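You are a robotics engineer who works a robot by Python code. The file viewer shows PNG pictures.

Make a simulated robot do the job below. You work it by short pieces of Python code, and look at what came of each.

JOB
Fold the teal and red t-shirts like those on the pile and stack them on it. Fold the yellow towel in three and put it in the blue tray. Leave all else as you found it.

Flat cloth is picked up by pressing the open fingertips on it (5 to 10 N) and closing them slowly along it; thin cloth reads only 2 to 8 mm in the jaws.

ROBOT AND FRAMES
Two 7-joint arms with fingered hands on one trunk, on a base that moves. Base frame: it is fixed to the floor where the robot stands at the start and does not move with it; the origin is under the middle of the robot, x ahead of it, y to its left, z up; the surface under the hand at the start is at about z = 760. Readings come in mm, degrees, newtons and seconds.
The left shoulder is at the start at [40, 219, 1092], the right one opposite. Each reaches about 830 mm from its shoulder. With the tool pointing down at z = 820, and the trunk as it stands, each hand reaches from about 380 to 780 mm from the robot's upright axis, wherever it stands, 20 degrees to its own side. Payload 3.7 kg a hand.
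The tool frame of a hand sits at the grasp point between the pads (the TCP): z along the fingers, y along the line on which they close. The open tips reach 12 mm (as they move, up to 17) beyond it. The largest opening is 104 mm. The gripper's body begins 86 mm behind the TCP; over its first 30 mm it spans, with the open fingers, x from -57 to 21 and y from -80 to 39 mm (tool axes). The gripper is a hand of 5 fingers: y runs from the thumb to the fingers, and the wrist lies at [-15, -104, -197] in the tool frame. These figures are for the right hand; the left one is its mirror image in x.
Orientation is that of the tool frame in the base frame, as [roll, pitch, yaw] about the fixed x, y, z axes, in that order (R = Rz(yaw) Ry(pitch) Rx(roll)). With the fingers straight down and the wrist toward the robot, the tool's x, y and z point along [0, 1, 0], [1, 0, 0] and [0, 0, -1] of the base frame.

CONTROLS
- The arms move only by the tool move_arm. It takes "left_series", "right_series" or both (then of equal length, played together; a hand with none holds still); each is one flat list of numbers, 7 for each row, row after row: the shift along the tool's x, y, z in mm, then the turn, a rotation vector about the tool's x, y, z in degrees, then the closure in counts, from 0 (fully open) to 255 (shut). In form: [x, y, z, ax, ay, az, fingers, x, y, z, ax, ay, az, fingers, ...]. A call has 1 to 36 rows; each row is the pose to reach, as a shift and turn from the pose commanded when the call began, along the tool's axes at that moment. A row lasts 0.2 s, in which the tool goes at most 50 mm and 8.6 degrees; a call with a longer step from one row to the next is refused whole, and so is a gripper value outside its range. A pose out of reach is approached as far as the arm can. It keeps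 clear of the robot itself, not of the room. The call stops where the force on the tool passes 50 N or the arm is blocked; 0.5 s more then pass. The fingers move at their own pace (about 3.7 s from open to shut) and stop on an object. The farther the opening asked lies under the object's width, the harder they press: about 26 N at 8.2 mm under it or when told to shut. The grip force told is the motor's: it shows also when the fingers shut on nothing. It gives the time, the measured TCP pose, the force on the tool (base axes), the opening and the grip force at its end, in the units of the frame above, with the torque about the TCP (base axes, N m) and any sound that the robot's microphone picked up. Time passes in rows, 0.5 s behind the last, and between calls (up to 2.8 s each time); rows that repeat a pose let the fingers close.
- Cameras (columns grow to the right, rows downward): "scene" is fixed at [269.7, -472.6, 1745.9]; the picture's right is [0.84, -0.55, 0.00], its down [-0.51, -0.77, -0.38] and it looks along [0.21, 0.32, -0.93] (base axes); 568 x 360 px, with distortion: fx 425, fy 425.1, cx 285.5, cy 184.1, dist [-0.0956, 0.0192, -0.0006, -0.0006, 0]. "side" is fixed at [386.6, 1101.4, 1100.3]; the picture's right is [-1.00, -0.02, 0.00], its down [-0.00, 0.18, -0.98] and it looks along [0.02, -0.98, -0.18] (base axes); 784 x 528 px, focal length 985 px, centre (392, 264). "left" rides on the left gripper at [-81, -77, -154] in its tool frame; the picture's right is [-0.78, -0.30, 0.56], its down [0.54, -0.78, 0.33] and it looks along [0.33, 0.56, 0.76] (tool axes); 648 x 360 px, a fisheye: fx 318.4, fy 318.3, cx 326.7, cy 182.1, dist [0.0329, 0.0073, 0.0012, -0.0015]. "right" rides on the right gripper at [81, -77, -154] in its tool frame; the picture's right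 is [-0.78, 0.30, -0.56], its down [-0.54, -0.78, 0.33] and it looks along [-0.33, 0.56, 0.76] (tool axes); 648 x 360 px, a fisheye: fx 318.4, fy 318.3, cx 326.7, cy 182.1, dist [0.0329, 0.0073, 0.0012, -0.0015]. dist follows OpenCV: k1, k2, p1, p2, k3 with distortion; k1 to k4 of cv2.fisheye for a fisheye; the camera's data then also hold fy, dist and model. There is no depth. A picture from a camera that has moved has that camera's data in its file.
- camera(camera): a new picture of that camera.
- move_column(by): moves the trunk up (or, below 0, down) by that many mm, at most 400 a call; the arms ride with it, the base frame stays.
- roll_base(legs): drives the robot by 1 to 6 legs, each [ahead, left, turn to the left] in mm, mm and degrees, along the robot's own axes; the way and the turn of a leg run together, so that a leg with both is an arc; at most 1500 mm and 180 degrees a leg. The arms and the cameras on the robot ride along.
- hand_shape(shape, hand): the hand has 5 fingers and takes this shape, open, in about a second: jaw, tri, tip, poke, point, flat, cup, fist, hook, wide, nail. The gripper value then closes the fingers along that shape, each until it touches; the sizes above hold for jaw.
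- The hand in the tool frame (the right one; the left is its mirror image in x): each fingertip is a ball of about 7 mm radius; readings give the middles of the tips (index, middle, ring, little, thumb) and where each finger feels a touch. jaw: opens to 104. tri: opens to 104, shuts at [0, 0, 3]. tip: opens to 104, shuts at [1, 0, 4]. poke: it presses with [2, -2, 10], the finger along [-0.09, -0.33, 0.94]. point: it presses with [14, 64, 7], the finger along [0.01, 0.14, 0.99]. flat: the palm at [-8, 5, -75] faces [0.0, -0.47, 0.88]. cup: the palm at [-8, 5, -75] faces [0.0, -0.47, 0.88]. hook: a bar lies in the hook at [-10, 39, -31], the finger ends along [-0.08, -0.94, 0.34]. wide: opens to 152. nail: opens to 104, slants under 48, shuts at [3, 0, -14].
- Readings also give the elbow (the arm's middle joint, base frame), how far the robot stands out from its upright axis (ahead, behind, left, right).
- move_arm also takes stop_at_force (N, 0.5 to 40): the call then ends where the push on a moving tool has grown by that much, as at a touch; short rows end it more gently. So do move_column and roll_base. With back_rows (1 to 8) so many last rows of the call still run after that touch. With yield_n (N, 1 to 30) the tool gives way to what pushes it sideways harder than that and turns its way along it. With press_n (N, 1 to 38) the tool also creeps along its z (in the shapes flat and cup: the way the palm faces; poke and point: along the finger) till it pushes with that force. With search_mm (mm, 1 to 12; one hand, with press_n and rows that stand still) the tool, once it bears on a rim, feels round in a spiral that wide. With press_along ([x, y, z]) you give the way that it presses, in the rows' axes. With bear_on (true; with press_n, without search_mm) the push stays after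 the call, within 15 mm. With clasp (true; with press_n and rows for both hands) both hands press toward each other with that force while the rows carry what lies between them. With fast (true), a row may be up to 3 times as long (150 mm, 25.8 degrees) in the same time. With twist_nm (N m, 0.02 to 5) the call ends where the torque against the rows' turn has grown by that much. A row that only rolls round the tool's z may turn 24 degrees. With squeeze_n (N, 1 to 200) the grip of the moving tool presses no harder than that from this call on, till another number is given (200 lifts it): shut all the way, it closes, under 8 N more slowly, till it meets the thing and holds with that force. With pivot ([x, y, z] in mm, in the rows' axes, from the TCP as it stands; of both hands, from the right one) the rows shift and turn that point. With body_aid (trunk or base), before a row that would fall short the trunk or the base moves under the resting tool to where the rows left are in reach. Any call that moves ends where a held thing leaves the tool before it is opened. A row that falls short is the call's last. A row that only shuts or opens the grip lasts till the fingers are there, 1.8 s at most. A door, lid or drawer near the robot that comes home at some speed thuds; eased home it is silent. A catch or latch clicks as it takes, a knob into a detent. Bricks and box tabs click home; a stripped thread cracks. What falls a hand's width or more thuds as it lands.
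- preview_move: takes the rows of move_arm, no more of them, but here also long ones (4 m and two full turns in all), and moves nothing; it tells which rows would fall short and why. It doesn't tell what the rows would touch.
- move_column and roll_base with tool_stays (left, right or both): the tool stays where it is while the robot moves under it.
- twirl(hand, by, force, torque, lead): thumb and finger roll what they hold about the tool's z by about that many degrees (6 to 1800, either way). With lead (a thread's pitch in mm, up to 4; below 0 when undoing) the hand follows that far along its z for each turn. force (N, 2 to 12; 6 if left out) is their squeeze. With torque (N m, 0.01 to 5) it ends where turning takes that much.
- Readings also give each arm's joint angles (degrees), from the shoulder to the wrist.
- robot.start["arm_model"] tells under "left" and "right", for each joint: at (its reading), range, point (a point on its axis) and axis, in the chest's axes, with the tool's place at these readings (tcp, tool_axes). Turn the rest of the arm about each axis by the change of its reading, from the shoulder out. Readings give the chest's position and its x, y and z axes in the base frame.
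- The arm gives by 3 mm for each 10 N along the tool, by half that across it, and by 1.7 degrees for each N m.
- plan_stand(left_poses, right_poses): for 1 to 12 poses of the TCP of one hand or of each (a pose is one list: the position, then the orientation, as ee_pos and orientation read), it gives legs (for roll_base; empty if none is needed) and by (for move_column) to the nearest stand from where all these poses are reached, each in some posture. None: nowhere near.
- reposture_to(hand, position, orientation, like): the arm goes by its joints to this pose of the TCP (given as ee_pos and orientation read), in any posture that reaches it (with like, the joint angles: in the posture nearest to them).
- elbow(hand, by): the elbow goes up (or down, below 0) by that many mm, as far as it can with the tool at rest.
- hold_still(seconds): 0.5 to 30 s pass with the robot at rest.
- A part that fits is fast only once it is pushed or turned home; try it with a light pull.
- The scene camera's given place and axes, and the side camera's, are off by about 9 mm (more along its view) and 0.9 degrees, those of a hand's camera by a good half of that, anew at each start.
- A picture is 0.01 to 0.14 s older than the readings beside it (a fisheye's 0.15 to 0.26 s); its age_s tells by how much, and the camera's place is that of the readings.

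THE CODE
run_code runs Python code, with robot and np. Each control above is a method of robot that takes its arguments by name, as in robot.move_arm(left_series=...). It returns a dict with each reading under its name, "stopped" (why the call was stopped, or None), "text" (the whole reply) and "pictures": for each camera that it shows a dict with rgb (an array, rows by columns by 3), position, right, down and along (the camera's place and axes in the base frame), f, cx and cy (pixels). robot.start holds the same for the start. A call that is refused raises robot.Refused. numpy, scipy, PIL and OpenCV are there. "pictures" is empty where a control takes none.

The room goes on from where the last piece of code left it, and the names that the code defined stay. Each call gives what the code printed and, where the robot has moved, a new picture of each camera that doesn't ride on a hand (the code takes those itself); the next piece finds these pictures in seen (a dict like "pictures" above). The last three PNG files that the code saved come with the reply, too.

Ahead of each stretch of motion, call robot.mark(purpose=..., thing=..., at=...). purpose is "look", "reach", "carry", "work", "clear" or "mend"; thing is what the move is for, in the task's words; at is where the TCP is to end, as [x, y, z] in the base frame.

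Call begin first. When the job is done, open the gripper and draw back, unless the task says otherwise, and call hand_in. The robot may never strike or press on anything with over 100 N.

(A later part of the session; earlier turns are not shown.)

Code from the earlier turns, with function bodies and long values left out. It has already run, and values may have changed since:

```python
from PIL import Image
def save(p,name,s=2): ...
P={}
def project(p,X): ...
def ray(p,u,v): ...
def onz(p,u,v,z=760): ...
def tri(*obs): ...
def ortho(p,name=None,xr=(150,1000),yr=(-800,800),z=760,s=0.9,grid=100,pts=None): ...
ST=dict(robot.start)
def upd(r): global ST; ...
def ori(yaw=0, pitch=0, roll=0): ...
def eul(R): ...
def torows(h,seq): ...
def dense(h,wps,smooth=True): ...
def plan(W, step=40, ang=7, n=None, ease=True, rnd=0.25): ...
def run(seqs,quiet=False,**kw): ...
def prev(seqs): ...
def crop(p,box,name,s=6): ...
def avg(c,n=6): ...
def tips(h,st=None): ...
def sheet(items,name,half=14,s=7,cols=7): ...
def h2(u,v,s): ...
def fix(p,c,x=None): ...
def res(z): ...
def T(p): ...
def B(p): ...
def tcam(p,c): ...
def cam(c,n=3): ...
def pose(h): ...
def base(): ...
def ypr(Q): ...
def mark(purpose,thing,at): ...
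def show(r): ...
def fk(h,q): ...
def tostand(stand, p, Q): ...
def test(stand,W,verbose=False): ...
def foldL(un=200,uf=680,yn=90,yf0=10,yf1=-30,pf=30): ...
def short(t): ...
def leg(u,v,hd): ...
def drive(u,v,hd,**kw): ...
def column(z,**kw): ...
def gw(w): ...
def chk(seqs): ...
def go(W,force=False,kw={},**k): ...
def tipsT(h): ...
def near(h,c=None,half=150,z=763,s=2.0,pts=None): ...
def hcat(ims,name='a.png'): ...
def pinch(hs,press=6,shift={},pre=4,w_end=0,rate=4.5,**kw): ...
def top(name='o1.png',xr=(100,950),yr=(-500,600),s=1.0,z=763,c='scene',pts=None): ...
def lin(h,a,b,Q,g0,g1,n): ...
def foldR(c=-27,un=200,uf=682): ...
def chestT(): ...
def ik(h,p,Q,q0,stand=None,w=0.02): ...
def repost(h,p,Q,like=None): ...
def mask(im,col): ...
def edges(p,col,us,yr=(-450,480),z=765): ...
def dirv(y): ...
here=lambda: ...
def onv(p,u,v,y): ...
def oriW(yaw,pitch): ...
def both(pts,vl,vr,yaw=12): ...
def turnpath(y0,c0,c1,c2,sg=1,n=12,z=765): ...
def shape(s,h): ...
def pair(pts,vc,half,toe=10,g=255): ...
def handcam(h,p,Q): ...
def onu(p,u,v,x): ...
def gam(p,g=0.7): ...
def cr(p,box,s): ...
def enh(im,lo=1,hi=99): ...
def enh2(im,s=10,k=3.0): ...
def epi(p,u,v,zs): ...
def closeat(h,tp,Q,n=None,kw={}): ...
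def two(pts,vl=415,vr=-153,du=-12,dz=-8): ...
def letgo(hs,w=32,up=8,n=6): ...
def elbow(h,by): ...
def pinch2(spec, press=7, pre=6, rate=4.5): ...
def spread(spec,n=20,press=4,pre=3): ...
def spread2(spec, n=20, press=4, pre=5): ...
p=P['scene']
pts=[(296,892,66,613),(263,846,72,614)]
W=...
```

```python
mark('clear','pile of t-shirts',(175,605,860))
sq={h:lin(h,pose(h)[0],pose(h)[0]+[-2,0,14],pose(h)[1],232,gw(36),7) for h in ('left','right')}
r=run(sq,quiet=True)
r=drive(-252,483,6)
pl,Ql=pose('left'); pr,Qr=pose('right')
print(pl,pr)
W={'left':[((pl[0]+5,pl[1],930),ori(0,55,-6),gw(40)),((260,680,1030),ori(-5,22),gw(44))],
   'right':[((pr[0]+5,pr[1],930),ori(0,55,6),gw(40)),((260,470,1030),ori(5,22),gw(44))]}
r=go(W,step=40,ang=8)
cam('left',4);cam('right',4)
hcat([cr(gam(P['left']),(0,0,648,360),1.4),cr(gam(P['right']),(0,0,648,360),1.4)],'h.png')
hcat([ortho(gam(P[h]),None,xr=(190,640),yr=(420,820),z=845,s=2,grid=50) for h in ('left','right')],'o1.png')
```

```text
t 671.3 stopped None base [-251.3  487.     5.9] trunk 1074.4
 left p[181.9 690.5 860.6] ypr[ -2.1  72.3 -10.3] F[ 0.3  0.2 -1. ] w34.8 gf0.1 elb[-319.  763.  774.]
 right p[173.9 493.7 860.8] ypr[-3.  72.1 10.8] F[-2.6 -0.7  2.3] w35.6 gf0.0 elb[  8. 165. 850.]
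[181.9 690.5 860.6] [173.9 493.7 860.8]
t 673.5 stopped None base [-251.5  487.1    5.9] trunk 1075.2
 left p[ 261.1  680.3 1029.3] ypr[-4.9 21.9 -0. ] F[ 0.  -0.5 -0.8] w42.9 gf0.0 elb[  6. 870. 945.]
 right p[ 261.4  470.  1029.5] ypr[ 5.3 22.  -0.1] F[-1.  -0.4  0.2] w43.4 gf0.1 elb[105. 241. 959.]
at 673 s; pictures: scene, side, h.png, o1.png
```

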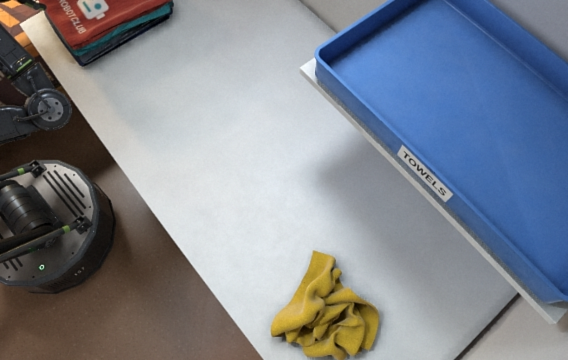

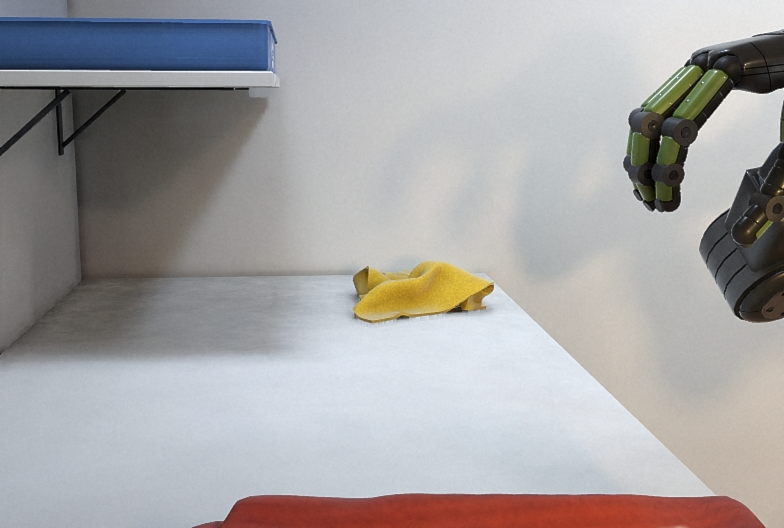

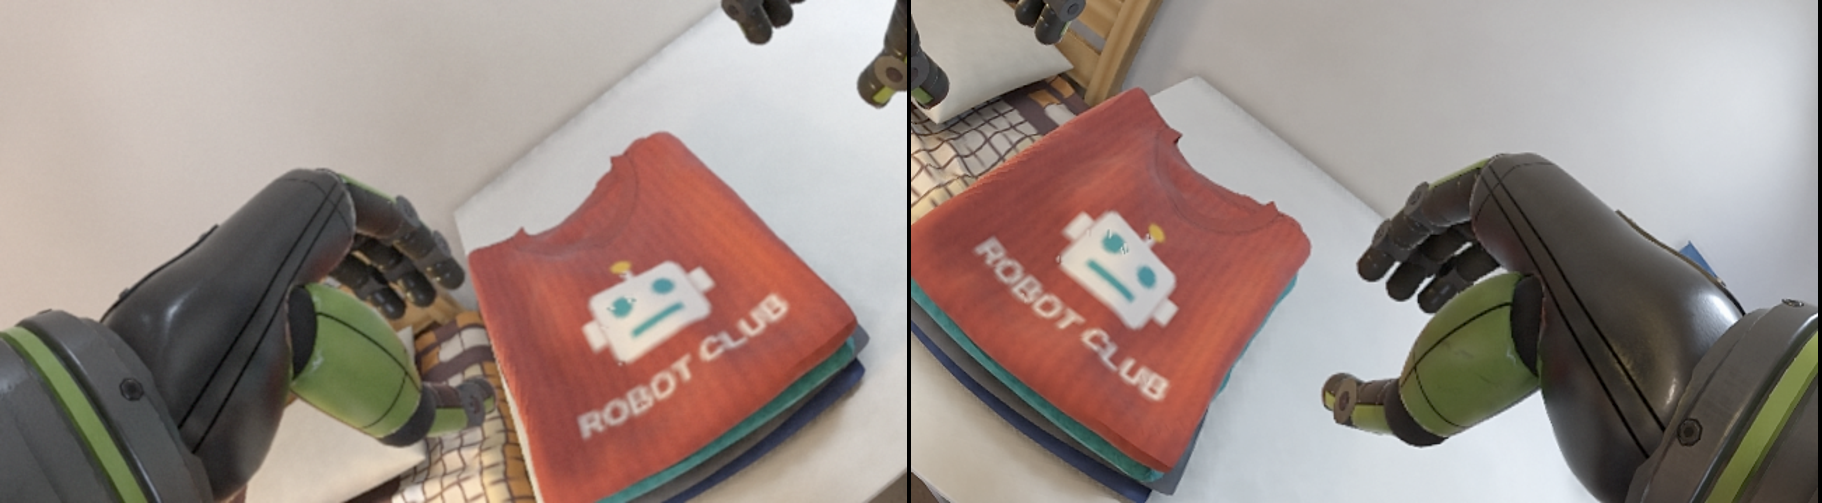

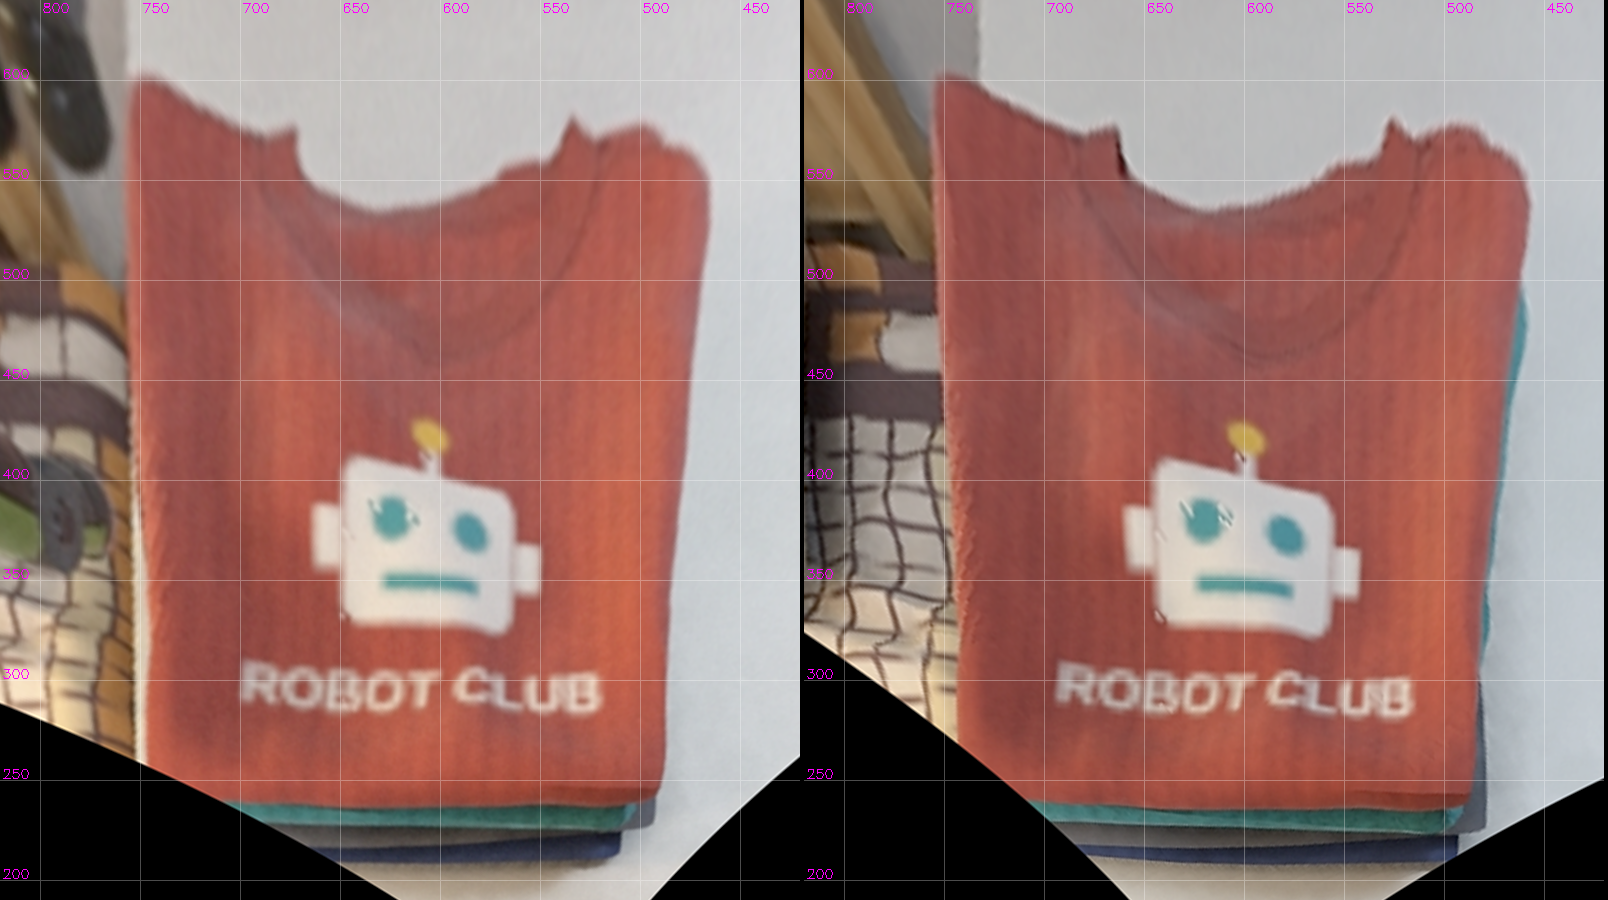

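```python
p=cam('scene',10); q=cam('side',10)
Image.fromarray(cr(p,(260,240,392,360),8)).save('a.png')
Image.fromarray(cr(q,(340,250,505,335),9)).save('b.png')
ortho(p,'o1.png',xr=(170,470),yr=(-660,-320),z=775,s=3.2,grid=50);
```

```text
at 673 s; pictures: a.png, b.png, o1.png
```

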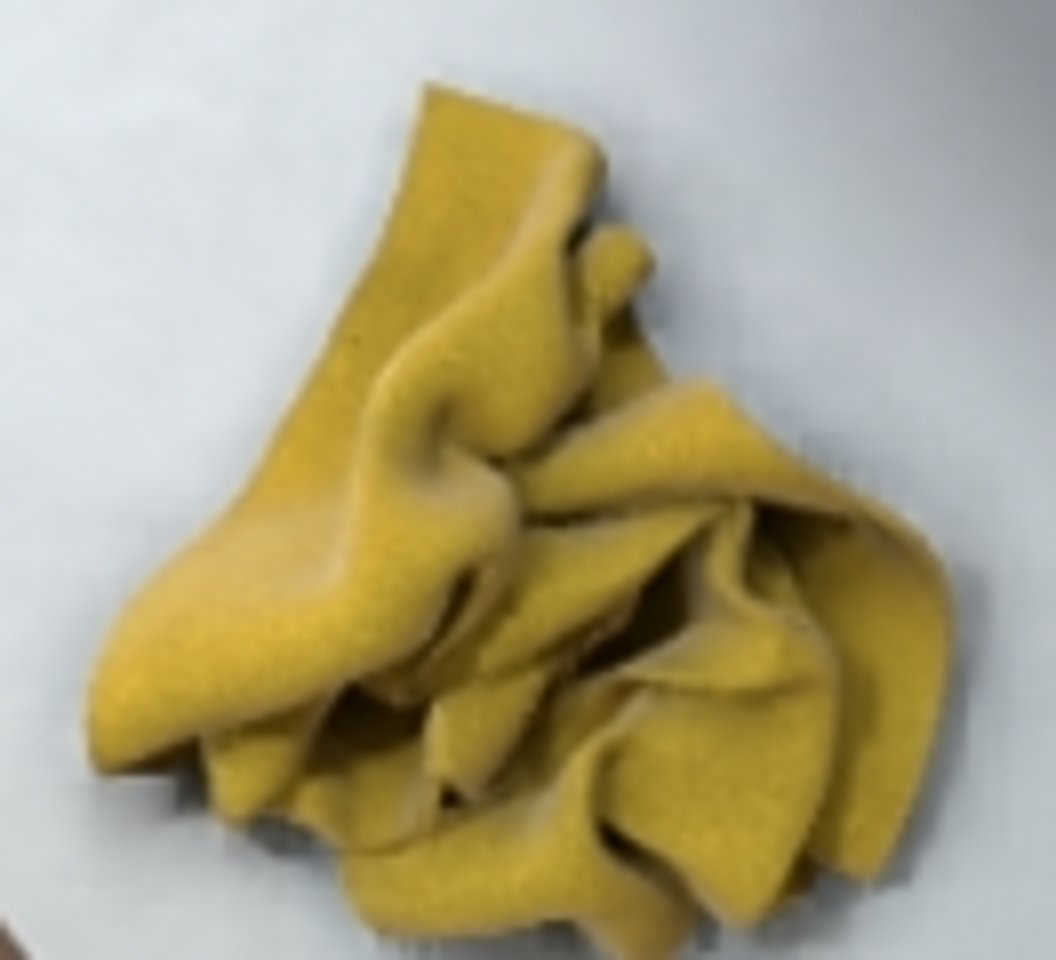

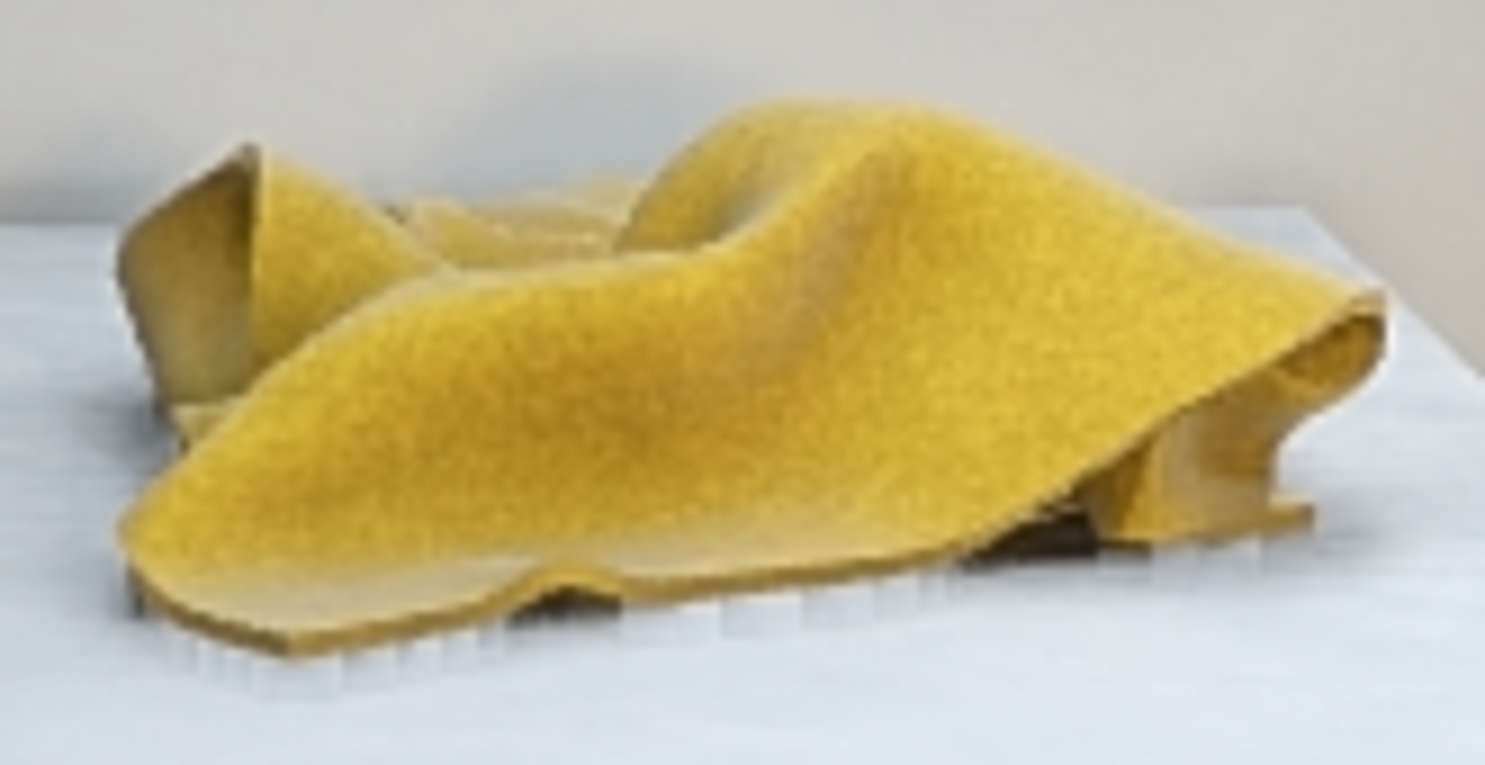

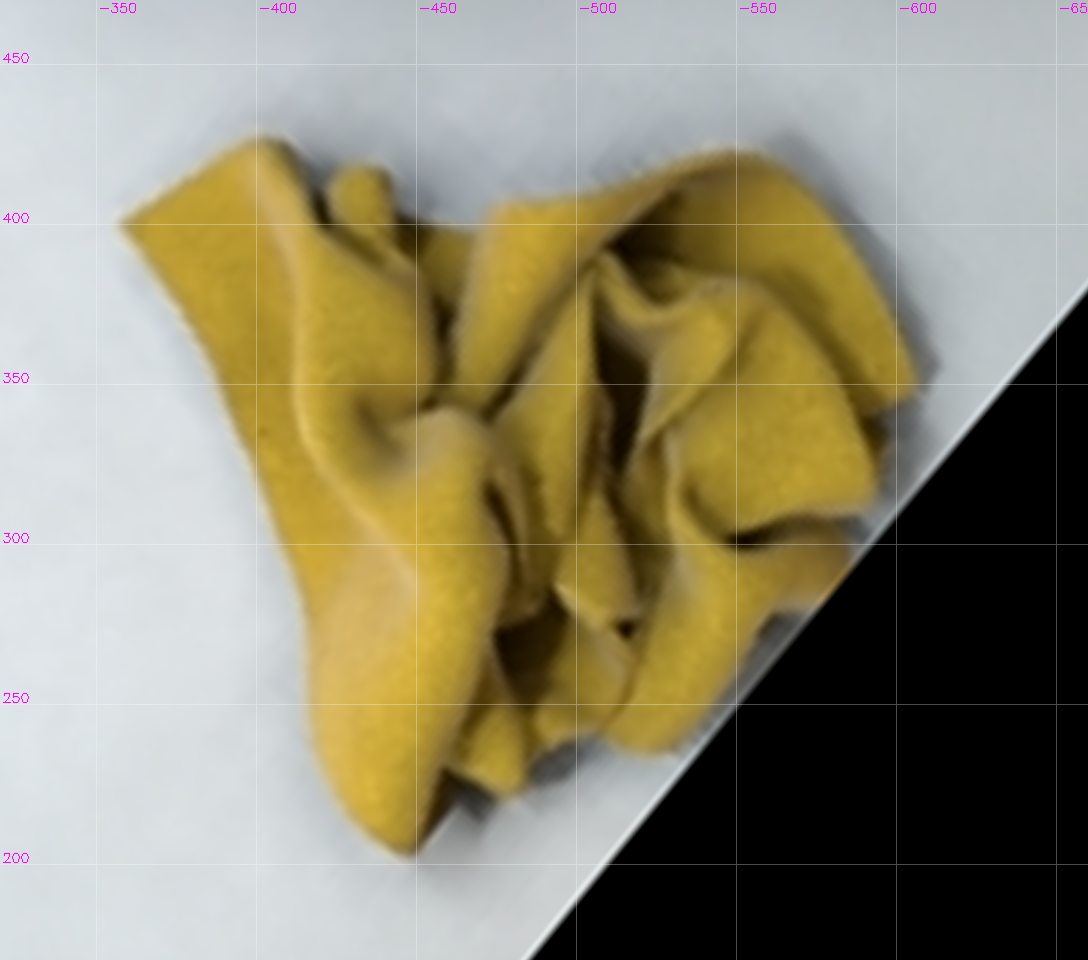

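```python
print([ (k,ST[k]) for k in ST if 'trunk' in k or 'stands' in k])
print(onz(q,485.5,307.5,762).round(),onz(q,372,322.5,762).round(),onz(q,466,310,762).round(),tri((q,493.5,283.5),(p,271.5,336)))
for S in [(-200,-130,-25,1075),(-230,-140,-22,1075),(-180,-120,-30,1075)]:
    print(S,short(test(S,{'left':[((387,-385,870),ori(-15,10)),((387,-385,778),ori(-10,2.5)),((400,-150,900),ori(-10,10))],'right':[((180,-450,880),ori(-20,20)),((230,-470,778),ori(-20,2.5))]})))
print(ST['text'])
```

```text
[('trunk travel left (down, up)', [-312.0, 159.0]), ('stands out', [580.0, 390.0, 430.0, 350.0])]
[ 216. -448.  762.] [ 403. -361.  762.] [ 250. -432.  762.] (array([ 203.1, -449.4,  800.2]), [0.6, 0.6])
(-200, -130, -25, 1075) REF give rows for one hand, or as many for the one as for th
(-230, -140, -22, 1075) REF give rows for one hand, or as many for the one as for th
(-180, -120, -30, 1075) REF give rows for one hand, or as many for the one as for th
t: 673.5
left_ee_pos: [179.9, 706.1, 1029.3]
left_orientation: [158.1, 0.0, 91.8]
left_contact_force: [0.1, -0.5, -0.8]
left_ft_torque: [0.04, -0.01, 0.04]
left_gripper_width: 42.9
left_gripper_force: 0.0
left_shape: jaw
left_fingertips: [[-5.7, 28.9, 4.0], [10.7, 28.7, 4.0], [26.8, 29.5, 0.1], [43.7, 30.4, -12.2], [0.5, -29.5, 2.6]]
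left_joint angles: [59.2, 27.5, -27.8, 120.5, 32.7, -100.1, 33.9]
left_elbow: [-96.0, 864.9, 944.9]
right_ee_pos: [204.8, 497.3, 1029.5]
right_orientation: [158.0, 0.1, 102.0]
right_contact_force: [-0.9, -0.5, 0.2]
right_ft_torque: [0.02, -0.06, 0.03]
right_gripper_width: 43.4
right_gripper_force: 0.1
right_shape: jaw
right_fingertips: [[6.1, 28.9, 4.4], [-10.9, 29.0, 3.8], [-27.3, 29.2, -0.2], [-43.1, 31.3, -12.5], [0.1, -30.2, 3.3]]
right_joint angles: [65.3, 13.3, -41.4, 119.9, 15.2, -115.2, 47.9]
right_elbow: [76.0, 251.2, 959.0]
left joints allow a turn about the tool's z of: [210.0, -30.0]
right joints allow a turn about the tool's z of: [0.0, -230.0]
trunk travel left (down, up): [-312.0, 159.0]
robot x, y, heading: [-306.6, 454.4, 12.6]
stands out: [580.0, 390.0, 430.0, 350.0]
chest position: [-304.0, 453.7, 1075.2]
chest axes: [[0.9764, 0.216, -0.0019], [-0.216, 0.9764, -0.0006], [0.0017, 0.001, 1.0]]
at 673 s; pictures: none, as the robot has not moved
```

```python
print(robot.start['chest position'])
for S in [(-200,-130,-25,1075),(-230,-140,-22,1075),(-180,-120,-30,1075)]:
    print(S,short(test(S,{'left':[((387,-385,870),ori(-15,10)),((387,-385,778),ori(-10,2.5)),((400,-150,900),ori(-10,10))]})),short(test(S,{'right':[((180,-450,880),ori(-20,20)),((230,-440,778),ori(-20,2.5))]})))
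for S in [(50,-250,-12,1230),(50,-300,-5,1230),(40,-200,-18,1230)]:
    W={'left':[((800,-280,1400),ori(-5,30)),((800,-280,1330),ori(-5,30)),((690,-280,1250),ori(-5,30)),((610,-280,1155),ori(-5,25))],
       'right':[((800,-510,1400),ori(5,30)),((800,-510,1330),ori(5,30)),((690,-510,1250),ori(5,30)),((610,-510,1155),ori(5,25))]}
    print(S,short(test(S,W)))
```

```text
[1.3, -2.7, 1091.6]
(-200, -130, -25, 1075) ok ok
(-230, -140, -22, 1075) ok ok
(-180, -120, -30, 1075) ok ok
(50, -250, -12, 1230) R:1,2:the arm is s
(50, -300, -5, 1230) ok
(40, -200, -18, 1230) R:1,2:the arm is s
at 673 s; pictures: scene, side
```

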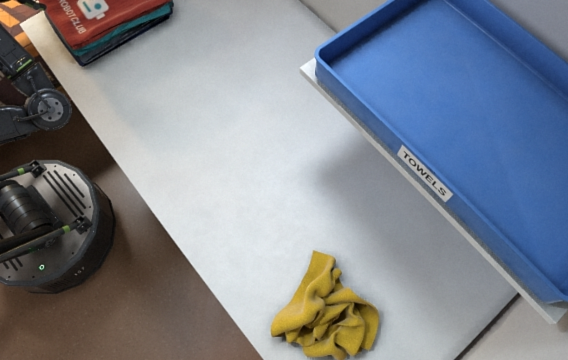

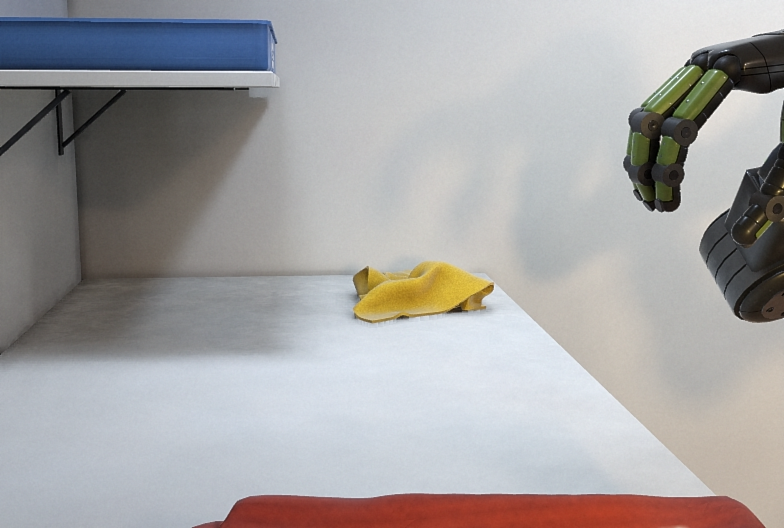

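```python
mark('reach','yellow towel corner',(380,-375,860))
r=drive(-200,-125,-25)
if not r.get('stopped'):
    W={'left':[((365,-352,870),ori(-15,10),gw(40))],'right':[((150,-470,890),ori(-15,22),gw(44))]}
    r=go(W,step=40,ang=7)
cam('left',4);cam('right',4)
hcat([cr(gam(P['left']),(0,0,648,360),1.4),cr(gam(P['right']),(0,0,648,360),1.4)],'h.png')
hcat([near('left',(350,-430),150,z=766,s=3),near('right',(290,-470),150,z=766,s=3)],'o1.png')
```

```text
t 677.1 stopped None base [-203.6 -136.8  -25.5] trunk 1075.3
 left p[ 337.2 -231.7 1029. ] ypr[-36.1  21.8   0. ] F[-0.3 -0.2 -0.9] w42.9 gf0.0 elb[218.  62. 945.]
 right p[ 228.4 -411.3 1029.2] ypr[-26.   22.1  -0.1] F[-1.1 -0.2  0.3] w43.4 gf0.1 elb[ -26. -528.  959.]
t 679.7 stopped None base [-203.8 -137.   -25.5] trunk 1075.7
 left p[ 363.2 -353.6  869.9] ypr[-15.1   9.9   0.3] F[ 0.   0.  -0.7] w39.8 gf0.1 elb[189. -42. 920.]
 right p[ 148.7 -470.3  889.7] ypr[-15.2  22.1   0.2] F[-0.9  0.2  0.2] w43.4 gf0.1 elb[-215. -587.  871.]
at 680 s; pictures: scene, side, h.png, o1.png
```

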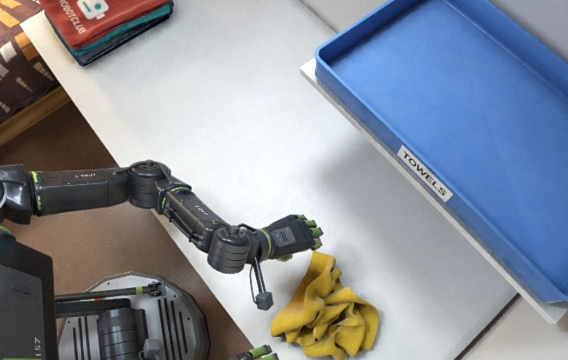

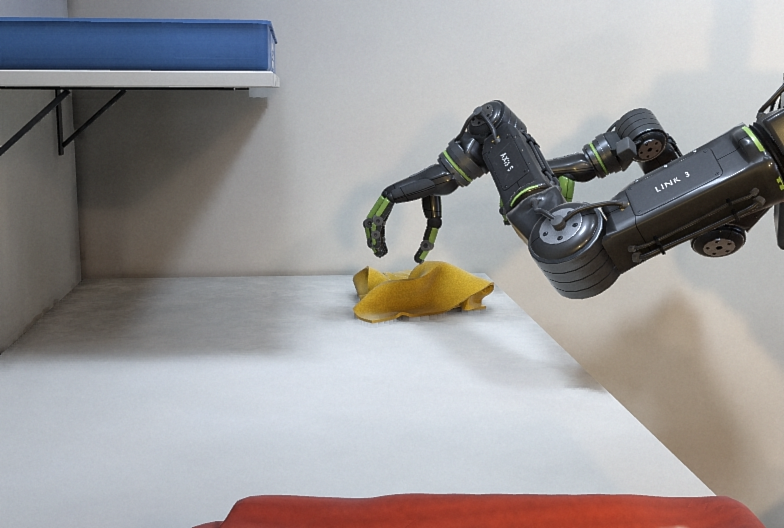

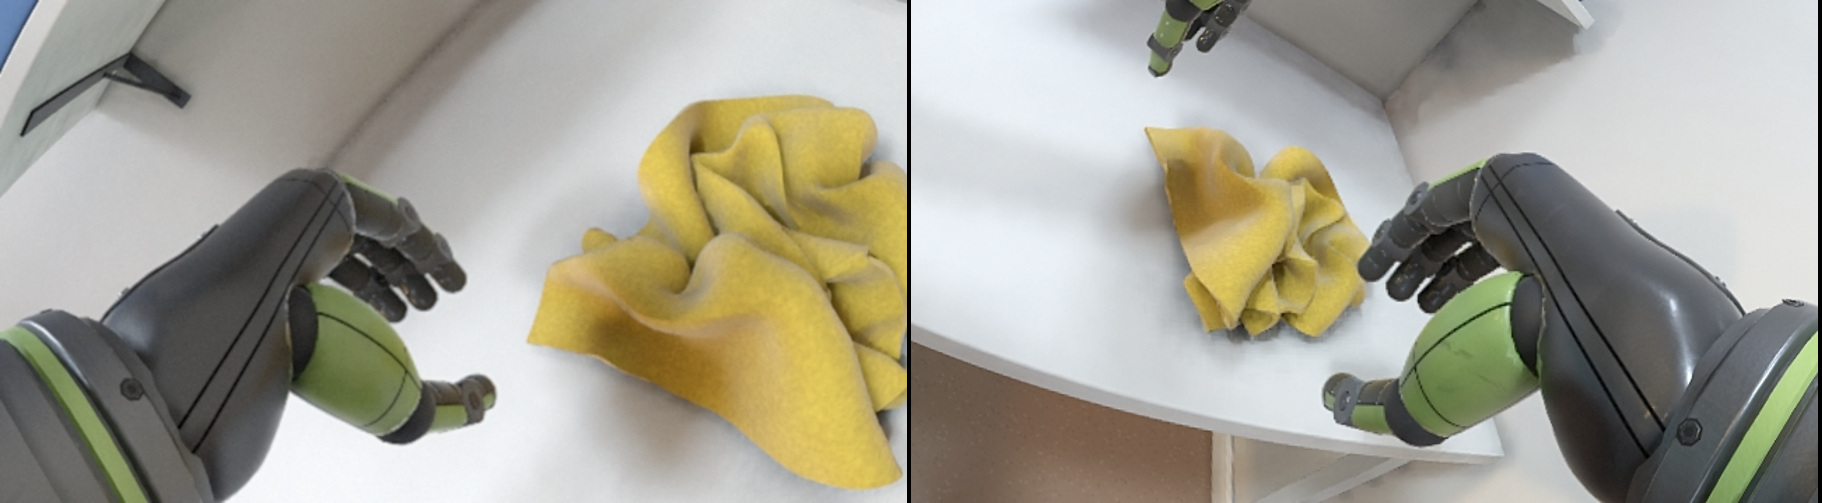

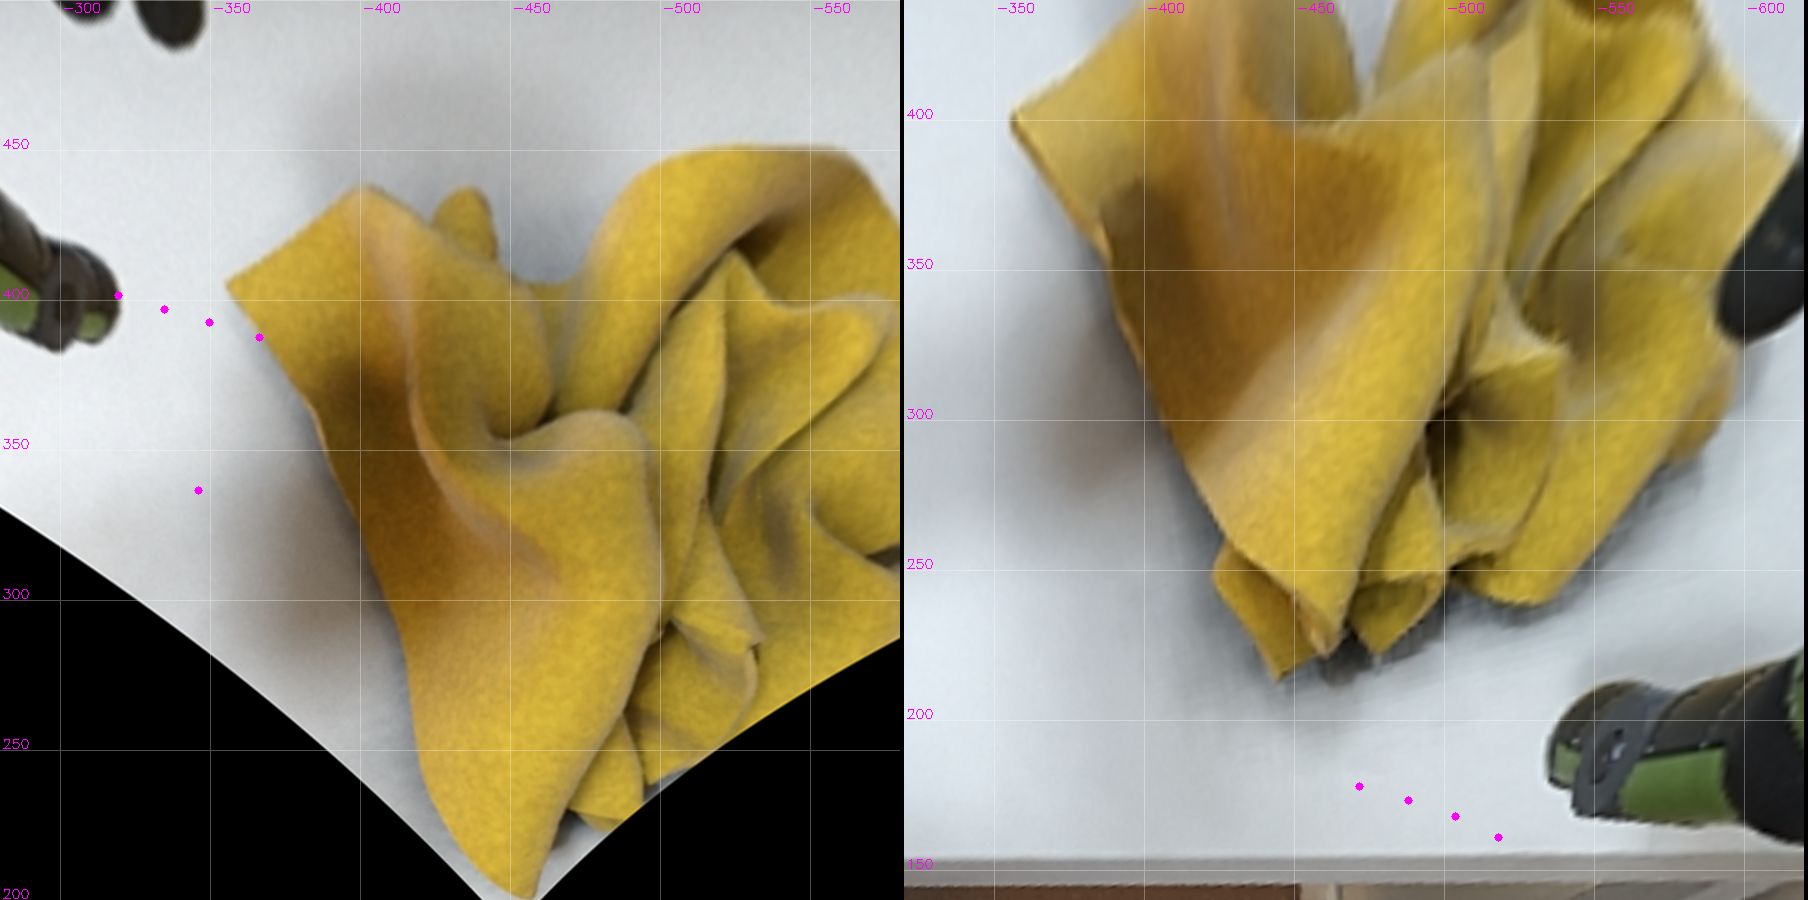

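```python
mark('reach','yellow towel corner',(398,-384,778))
QL=ori(-9,2.5)
r=go({'left':[((393,-378,825),ori(-10,4),gw(36)),((398,-383,800),QL,gw(36)),((398,-383,779),QL,gw(36))]},step=22,rnd=0.15)
mark('work','yellow towel corner',(398,-384,773))
r=pinch2({'left':(0,0,0)},press=7)
cam('left',3)
hcat([cr(gam(P['left']),(220,40,600,360),2.3)],'h.png')
```

```text
t 682.0 stopped None base [-203.8 -137.   -25.5] trunk 1075.7
 left p[ 398.  -382.4  780.3] ypr[-9.3  2.7 -0.3] F[ 0.1 -0.  -0.6] w35.9 gf0.1 elb[171. -84. 918.]
 right p[ 148.8 -470.5  889.6] ypr[-15.2  22.1   0.2] F[-0.9  0.4  0.3] w43.4 gf0.0 elb[-215. -587.  871.]
t 687.3 stopped None base [-203.8 -137.   -25.5] trunk 1075.9
 left p[ 399.9 -383.5  773.7] ypr[-9.2  3.2 -0.5] F[0.4 0.9 7.6] w3.9 gf26.0 elb[169. -84. 916.]
 right p[ 148.9 -470.4  890.2] ypr[-15.2  22.1   0.2] F[-1.1  0.2  0.4] w43.4 gf0.1 elb[-215. -587.  871.]
at 687 s; pictures: scene, side, h.png
```

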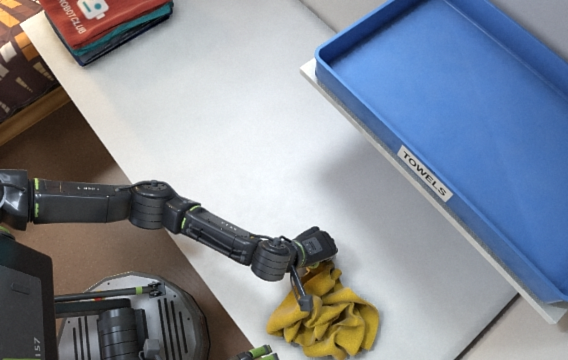

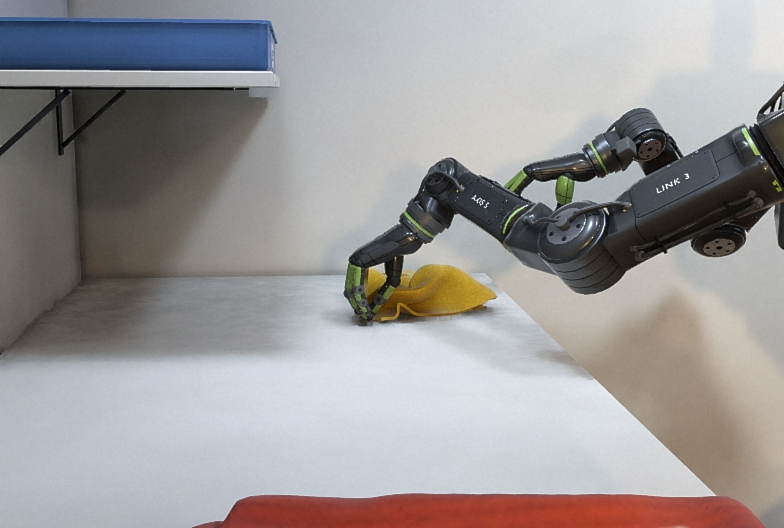

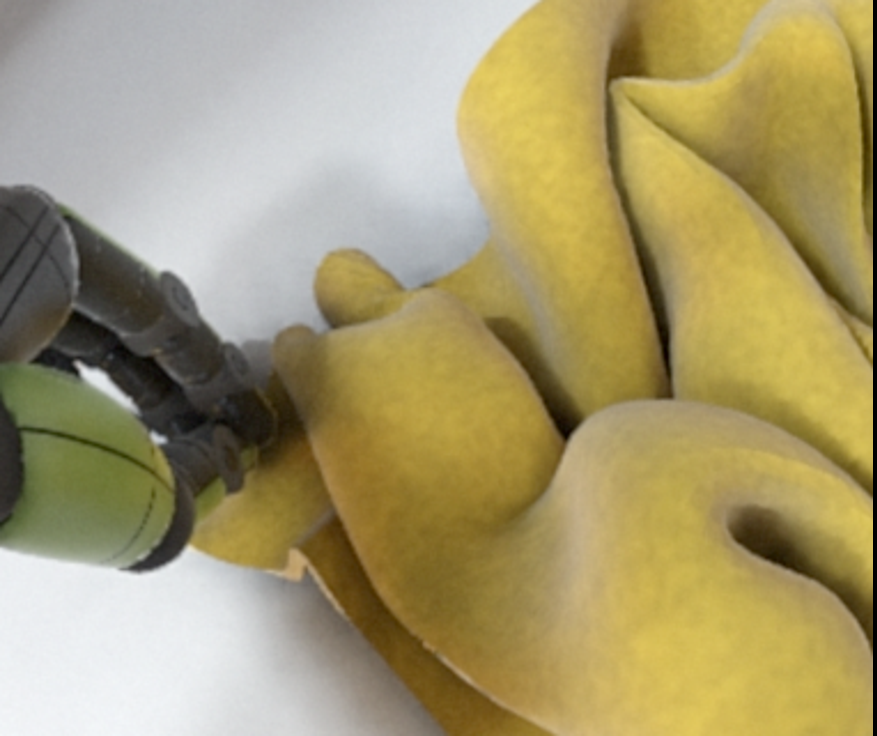

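```python
cam('left',8);cam('right',8);cam('side',8)
hcat([cr(P['left'],(280,170,380,300),6),cr(P['side'],(335,270,425,335),10)],'a.png')
uv=project(P['right'],pose('left')[0]); print(uv)
hcat([cr(P['right'],(int(uv[0])-45,int(uv[1])-45,int(uv[0])+55,int(uv[1])+55),8)],'b.png')
print(ST['text'].split('right_ee')[0])
```

```text
[188.3  96.4]
t: 687.3
left_ee_pos: [441.9, -334.2, 773.7]
left_orientation: [176.8, 0.5, 87.5]
left_contact_force: [0.3, 0.9, 7.6]
left_mean force: [0.16, 0.58, 5.97]
left_ft_torque: [-0.13, -0.1, -0.05]
left_gripper_width: 3.9
left_gripper_force: 26.0
left_shape: jaw
left_fingertips: [[-5.9, 9.0, 2.7], [10.2, 7.1, 2.4], [27.2, 4.9, 1.6], [43.0, 6.1, -12.1], [0.6, 4.0, -1.6]]
left_joint angles: [57.2, 0.2, -49.1, 61.2, 7.0, -80.7, 58.1]
left_elbow: [178.0, -64.0, 915.9]
at 687 s; pictures: a.png, b.png
```

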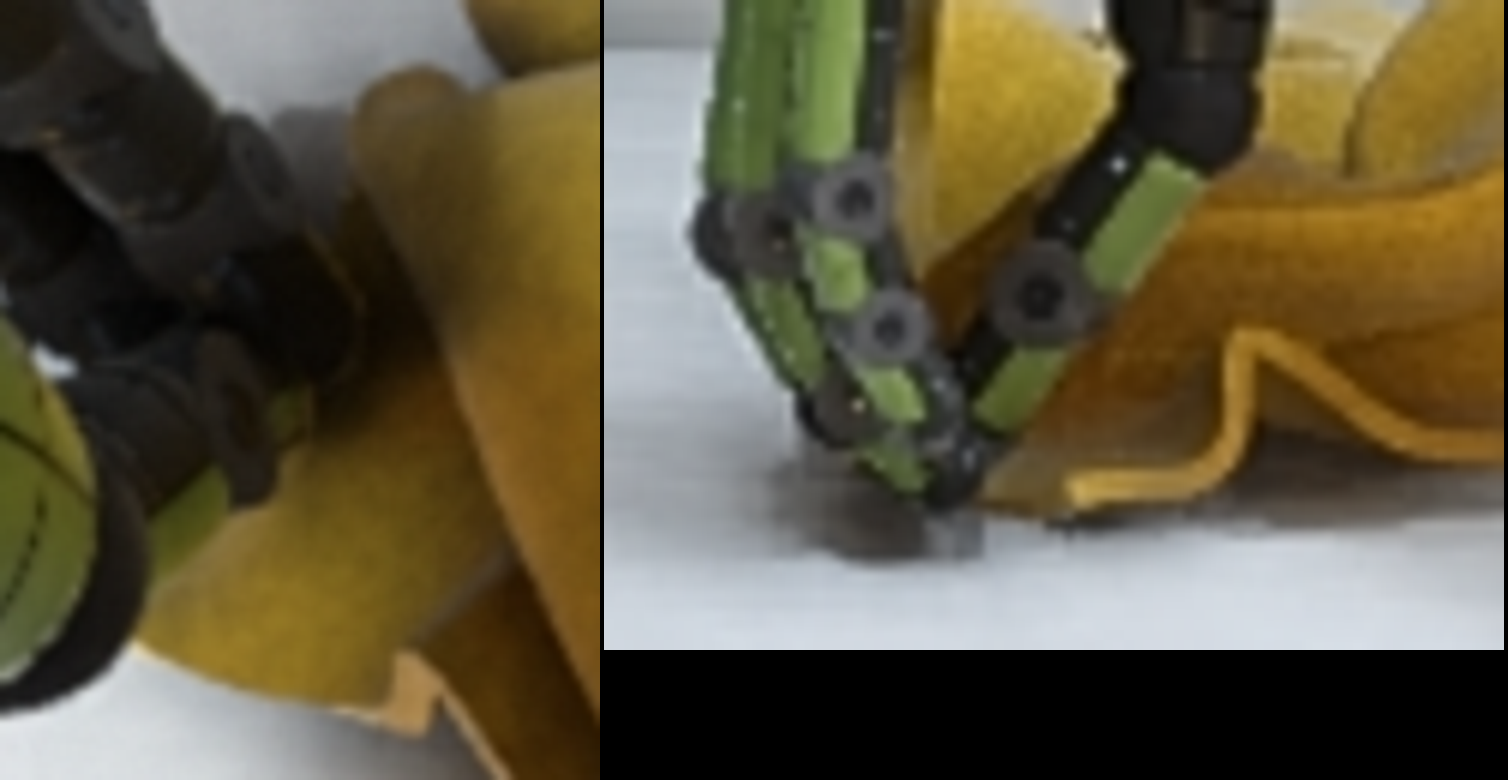

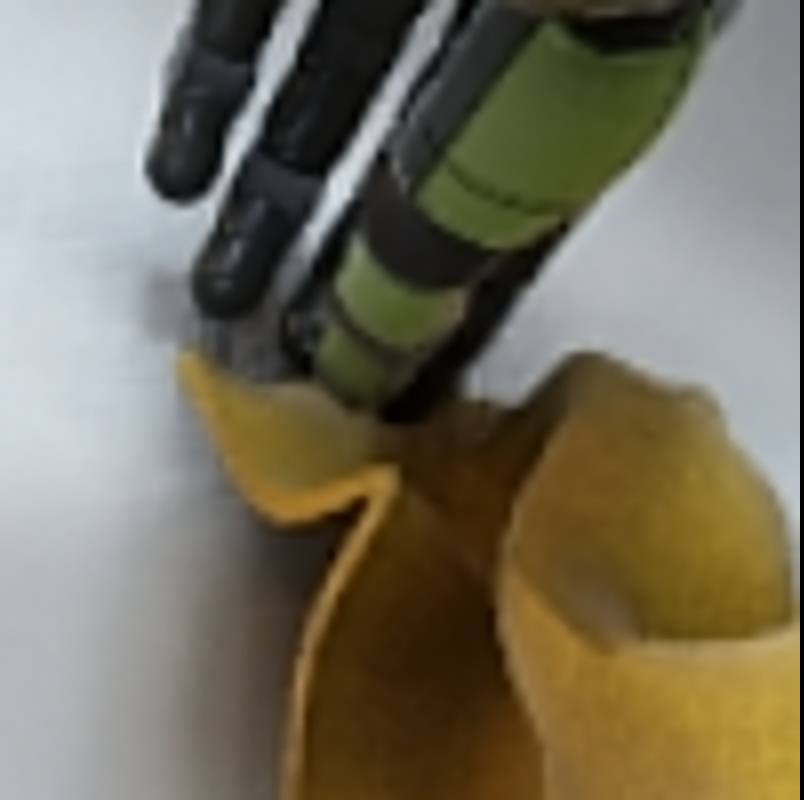

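```python
print('tip',tri((P['right'],165.5,95.8),(P['side'],381.8,318.7)))
print('ridge',tri((P['right'],191.1,110),(P['side'],399.6,303.6),(P['left'],348.3,279.2)))
print('valley',tri((P['right'],143+285/8,51+520/8),(P['side'],335+(1210-604)/10,270+478/10)))
print('behind',onz(P['side'],335+(1430-604)/10,270+440/10,768),onz(P['right'],143+300/8,51+650/8,768))
print(tipsT('left'))
hcat([near('left',(370,-400),70,z=768,s=6),near('right',(370,-400),70,z=768,s=6,pts=tipsT('left'))],'o1.png')
```

```text
tip (array([ 388.4, -356.7,  768. ]), [0.5, 0.5])
ridge (array([ 361.1, -391. ,  784. ]), [0.5, 2.4, 2.8])
valley (array([ 366. , -381.6,  763.9]), [0.5, 0.5])
behind [ 332. -385.  768.] [ 334.8 -389.9  768. ]
[[ 408.  -390.8  771.6]
 [ 408.6 -374.6  771.6]
 [ 409.2 -357.4  772.1]
 [ 412.1 -341.8  785.7]
 [ 403.8 -383.5  775.5]]
at 687 s; pictures: o1.png
```

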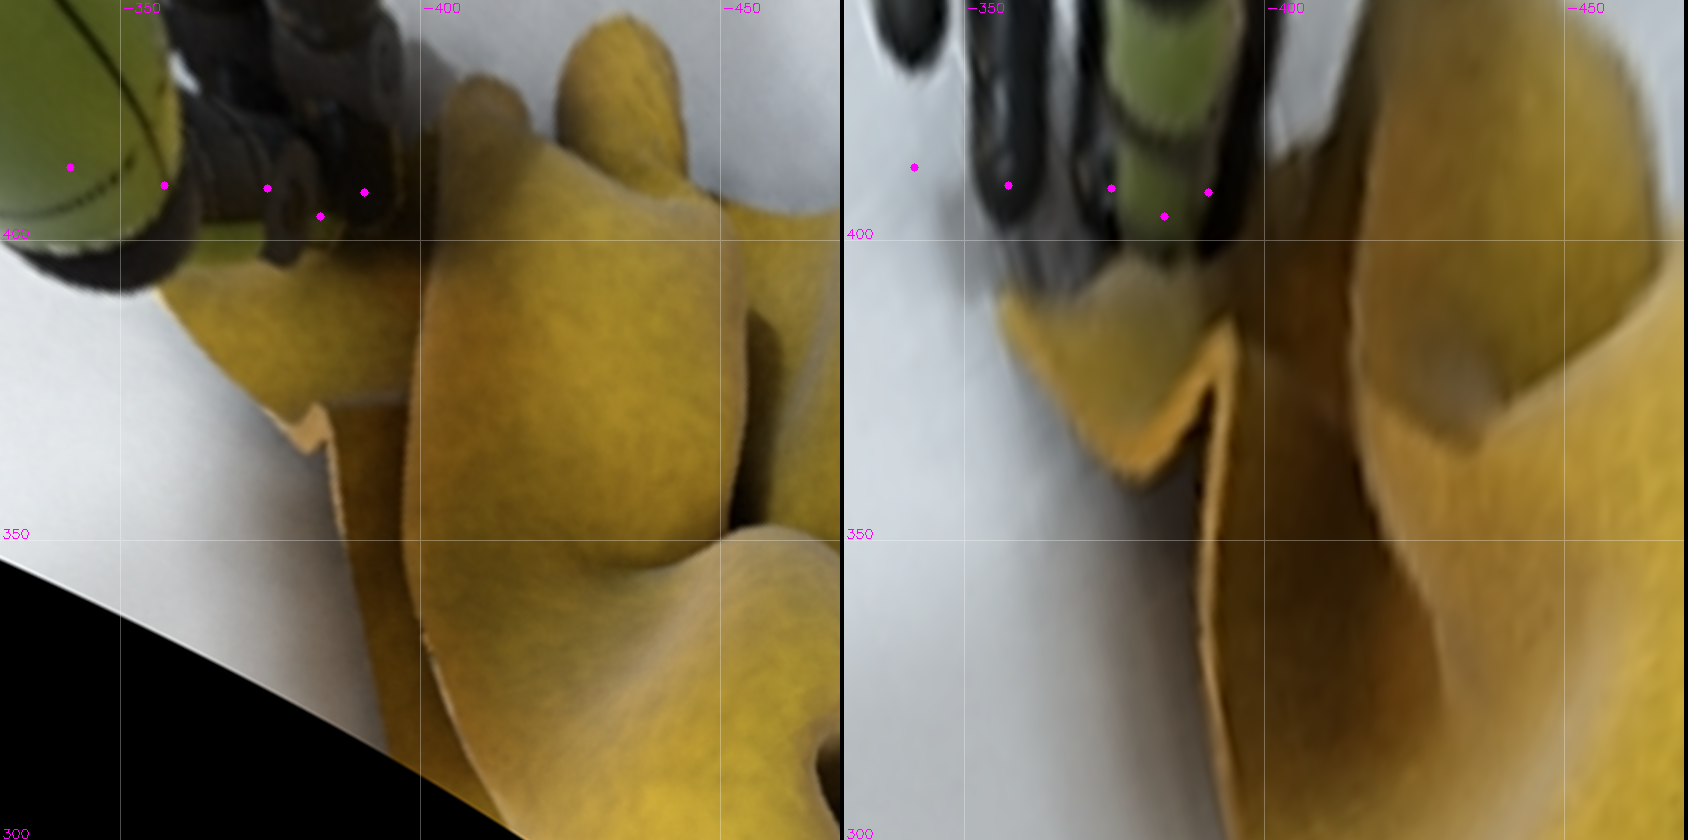

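```python
p,Q=pose('left')
mark('mend','yellow towel corner',(388,-370,777))
QL=ori(-93,5)
W={'left':[(p+[0,2,22],Q,235),((394,-366,832),ori(-50,4),gw(36)),((388,-362,815),ori(-90,5),gw(42)),((388,-369,792),QL,gw(42)),((388,-369,779),QL,gw(42))]}
r=go(W,step=20,ang=8,rnd=0.15)
cam('left',4);cam('right',4);cam('side',4)
uv=project(P['right'],pose('left')[0])
hcat([cr(P['left'],(230,140,400,330),4),cr(P['right'],(int(uv[0])-45,int(uv[1])-45,int(uv[0])+55,int(uv[1])+55),7)],'a.png')
print(tipsT('left'))
```

```text
t 690.6 stopped None base [-203.8 -137.   -25.5] trunk 1075.7
 left p[ 387.2 -368.2  775.4] ypr[-92.8   4.7  -0.8] F[0.3 0.3 2.3] w42.4 gf0.2 elb[200. -43. 939.]
 right p[ 149.3 -470.2  890.1] ypr[-15.2  22.1   0.2] F[-1.   0.3  0.2] w43.4 gf0.0 elb[-215. -587.  871.]
  >> left_touch: [-, -, -, -, [-2.9, -33.6, 11.7]]
[[ 378.5 -396.1  773.9]
 [ 395.8 -397.6  773.9]
 [ 413.  -397.8  777.1]
 [ 429.  -399.   789.7]
 [ 388.4 -340.4  769.8]]
at 691 s; pictures: scene, side, a.png
```

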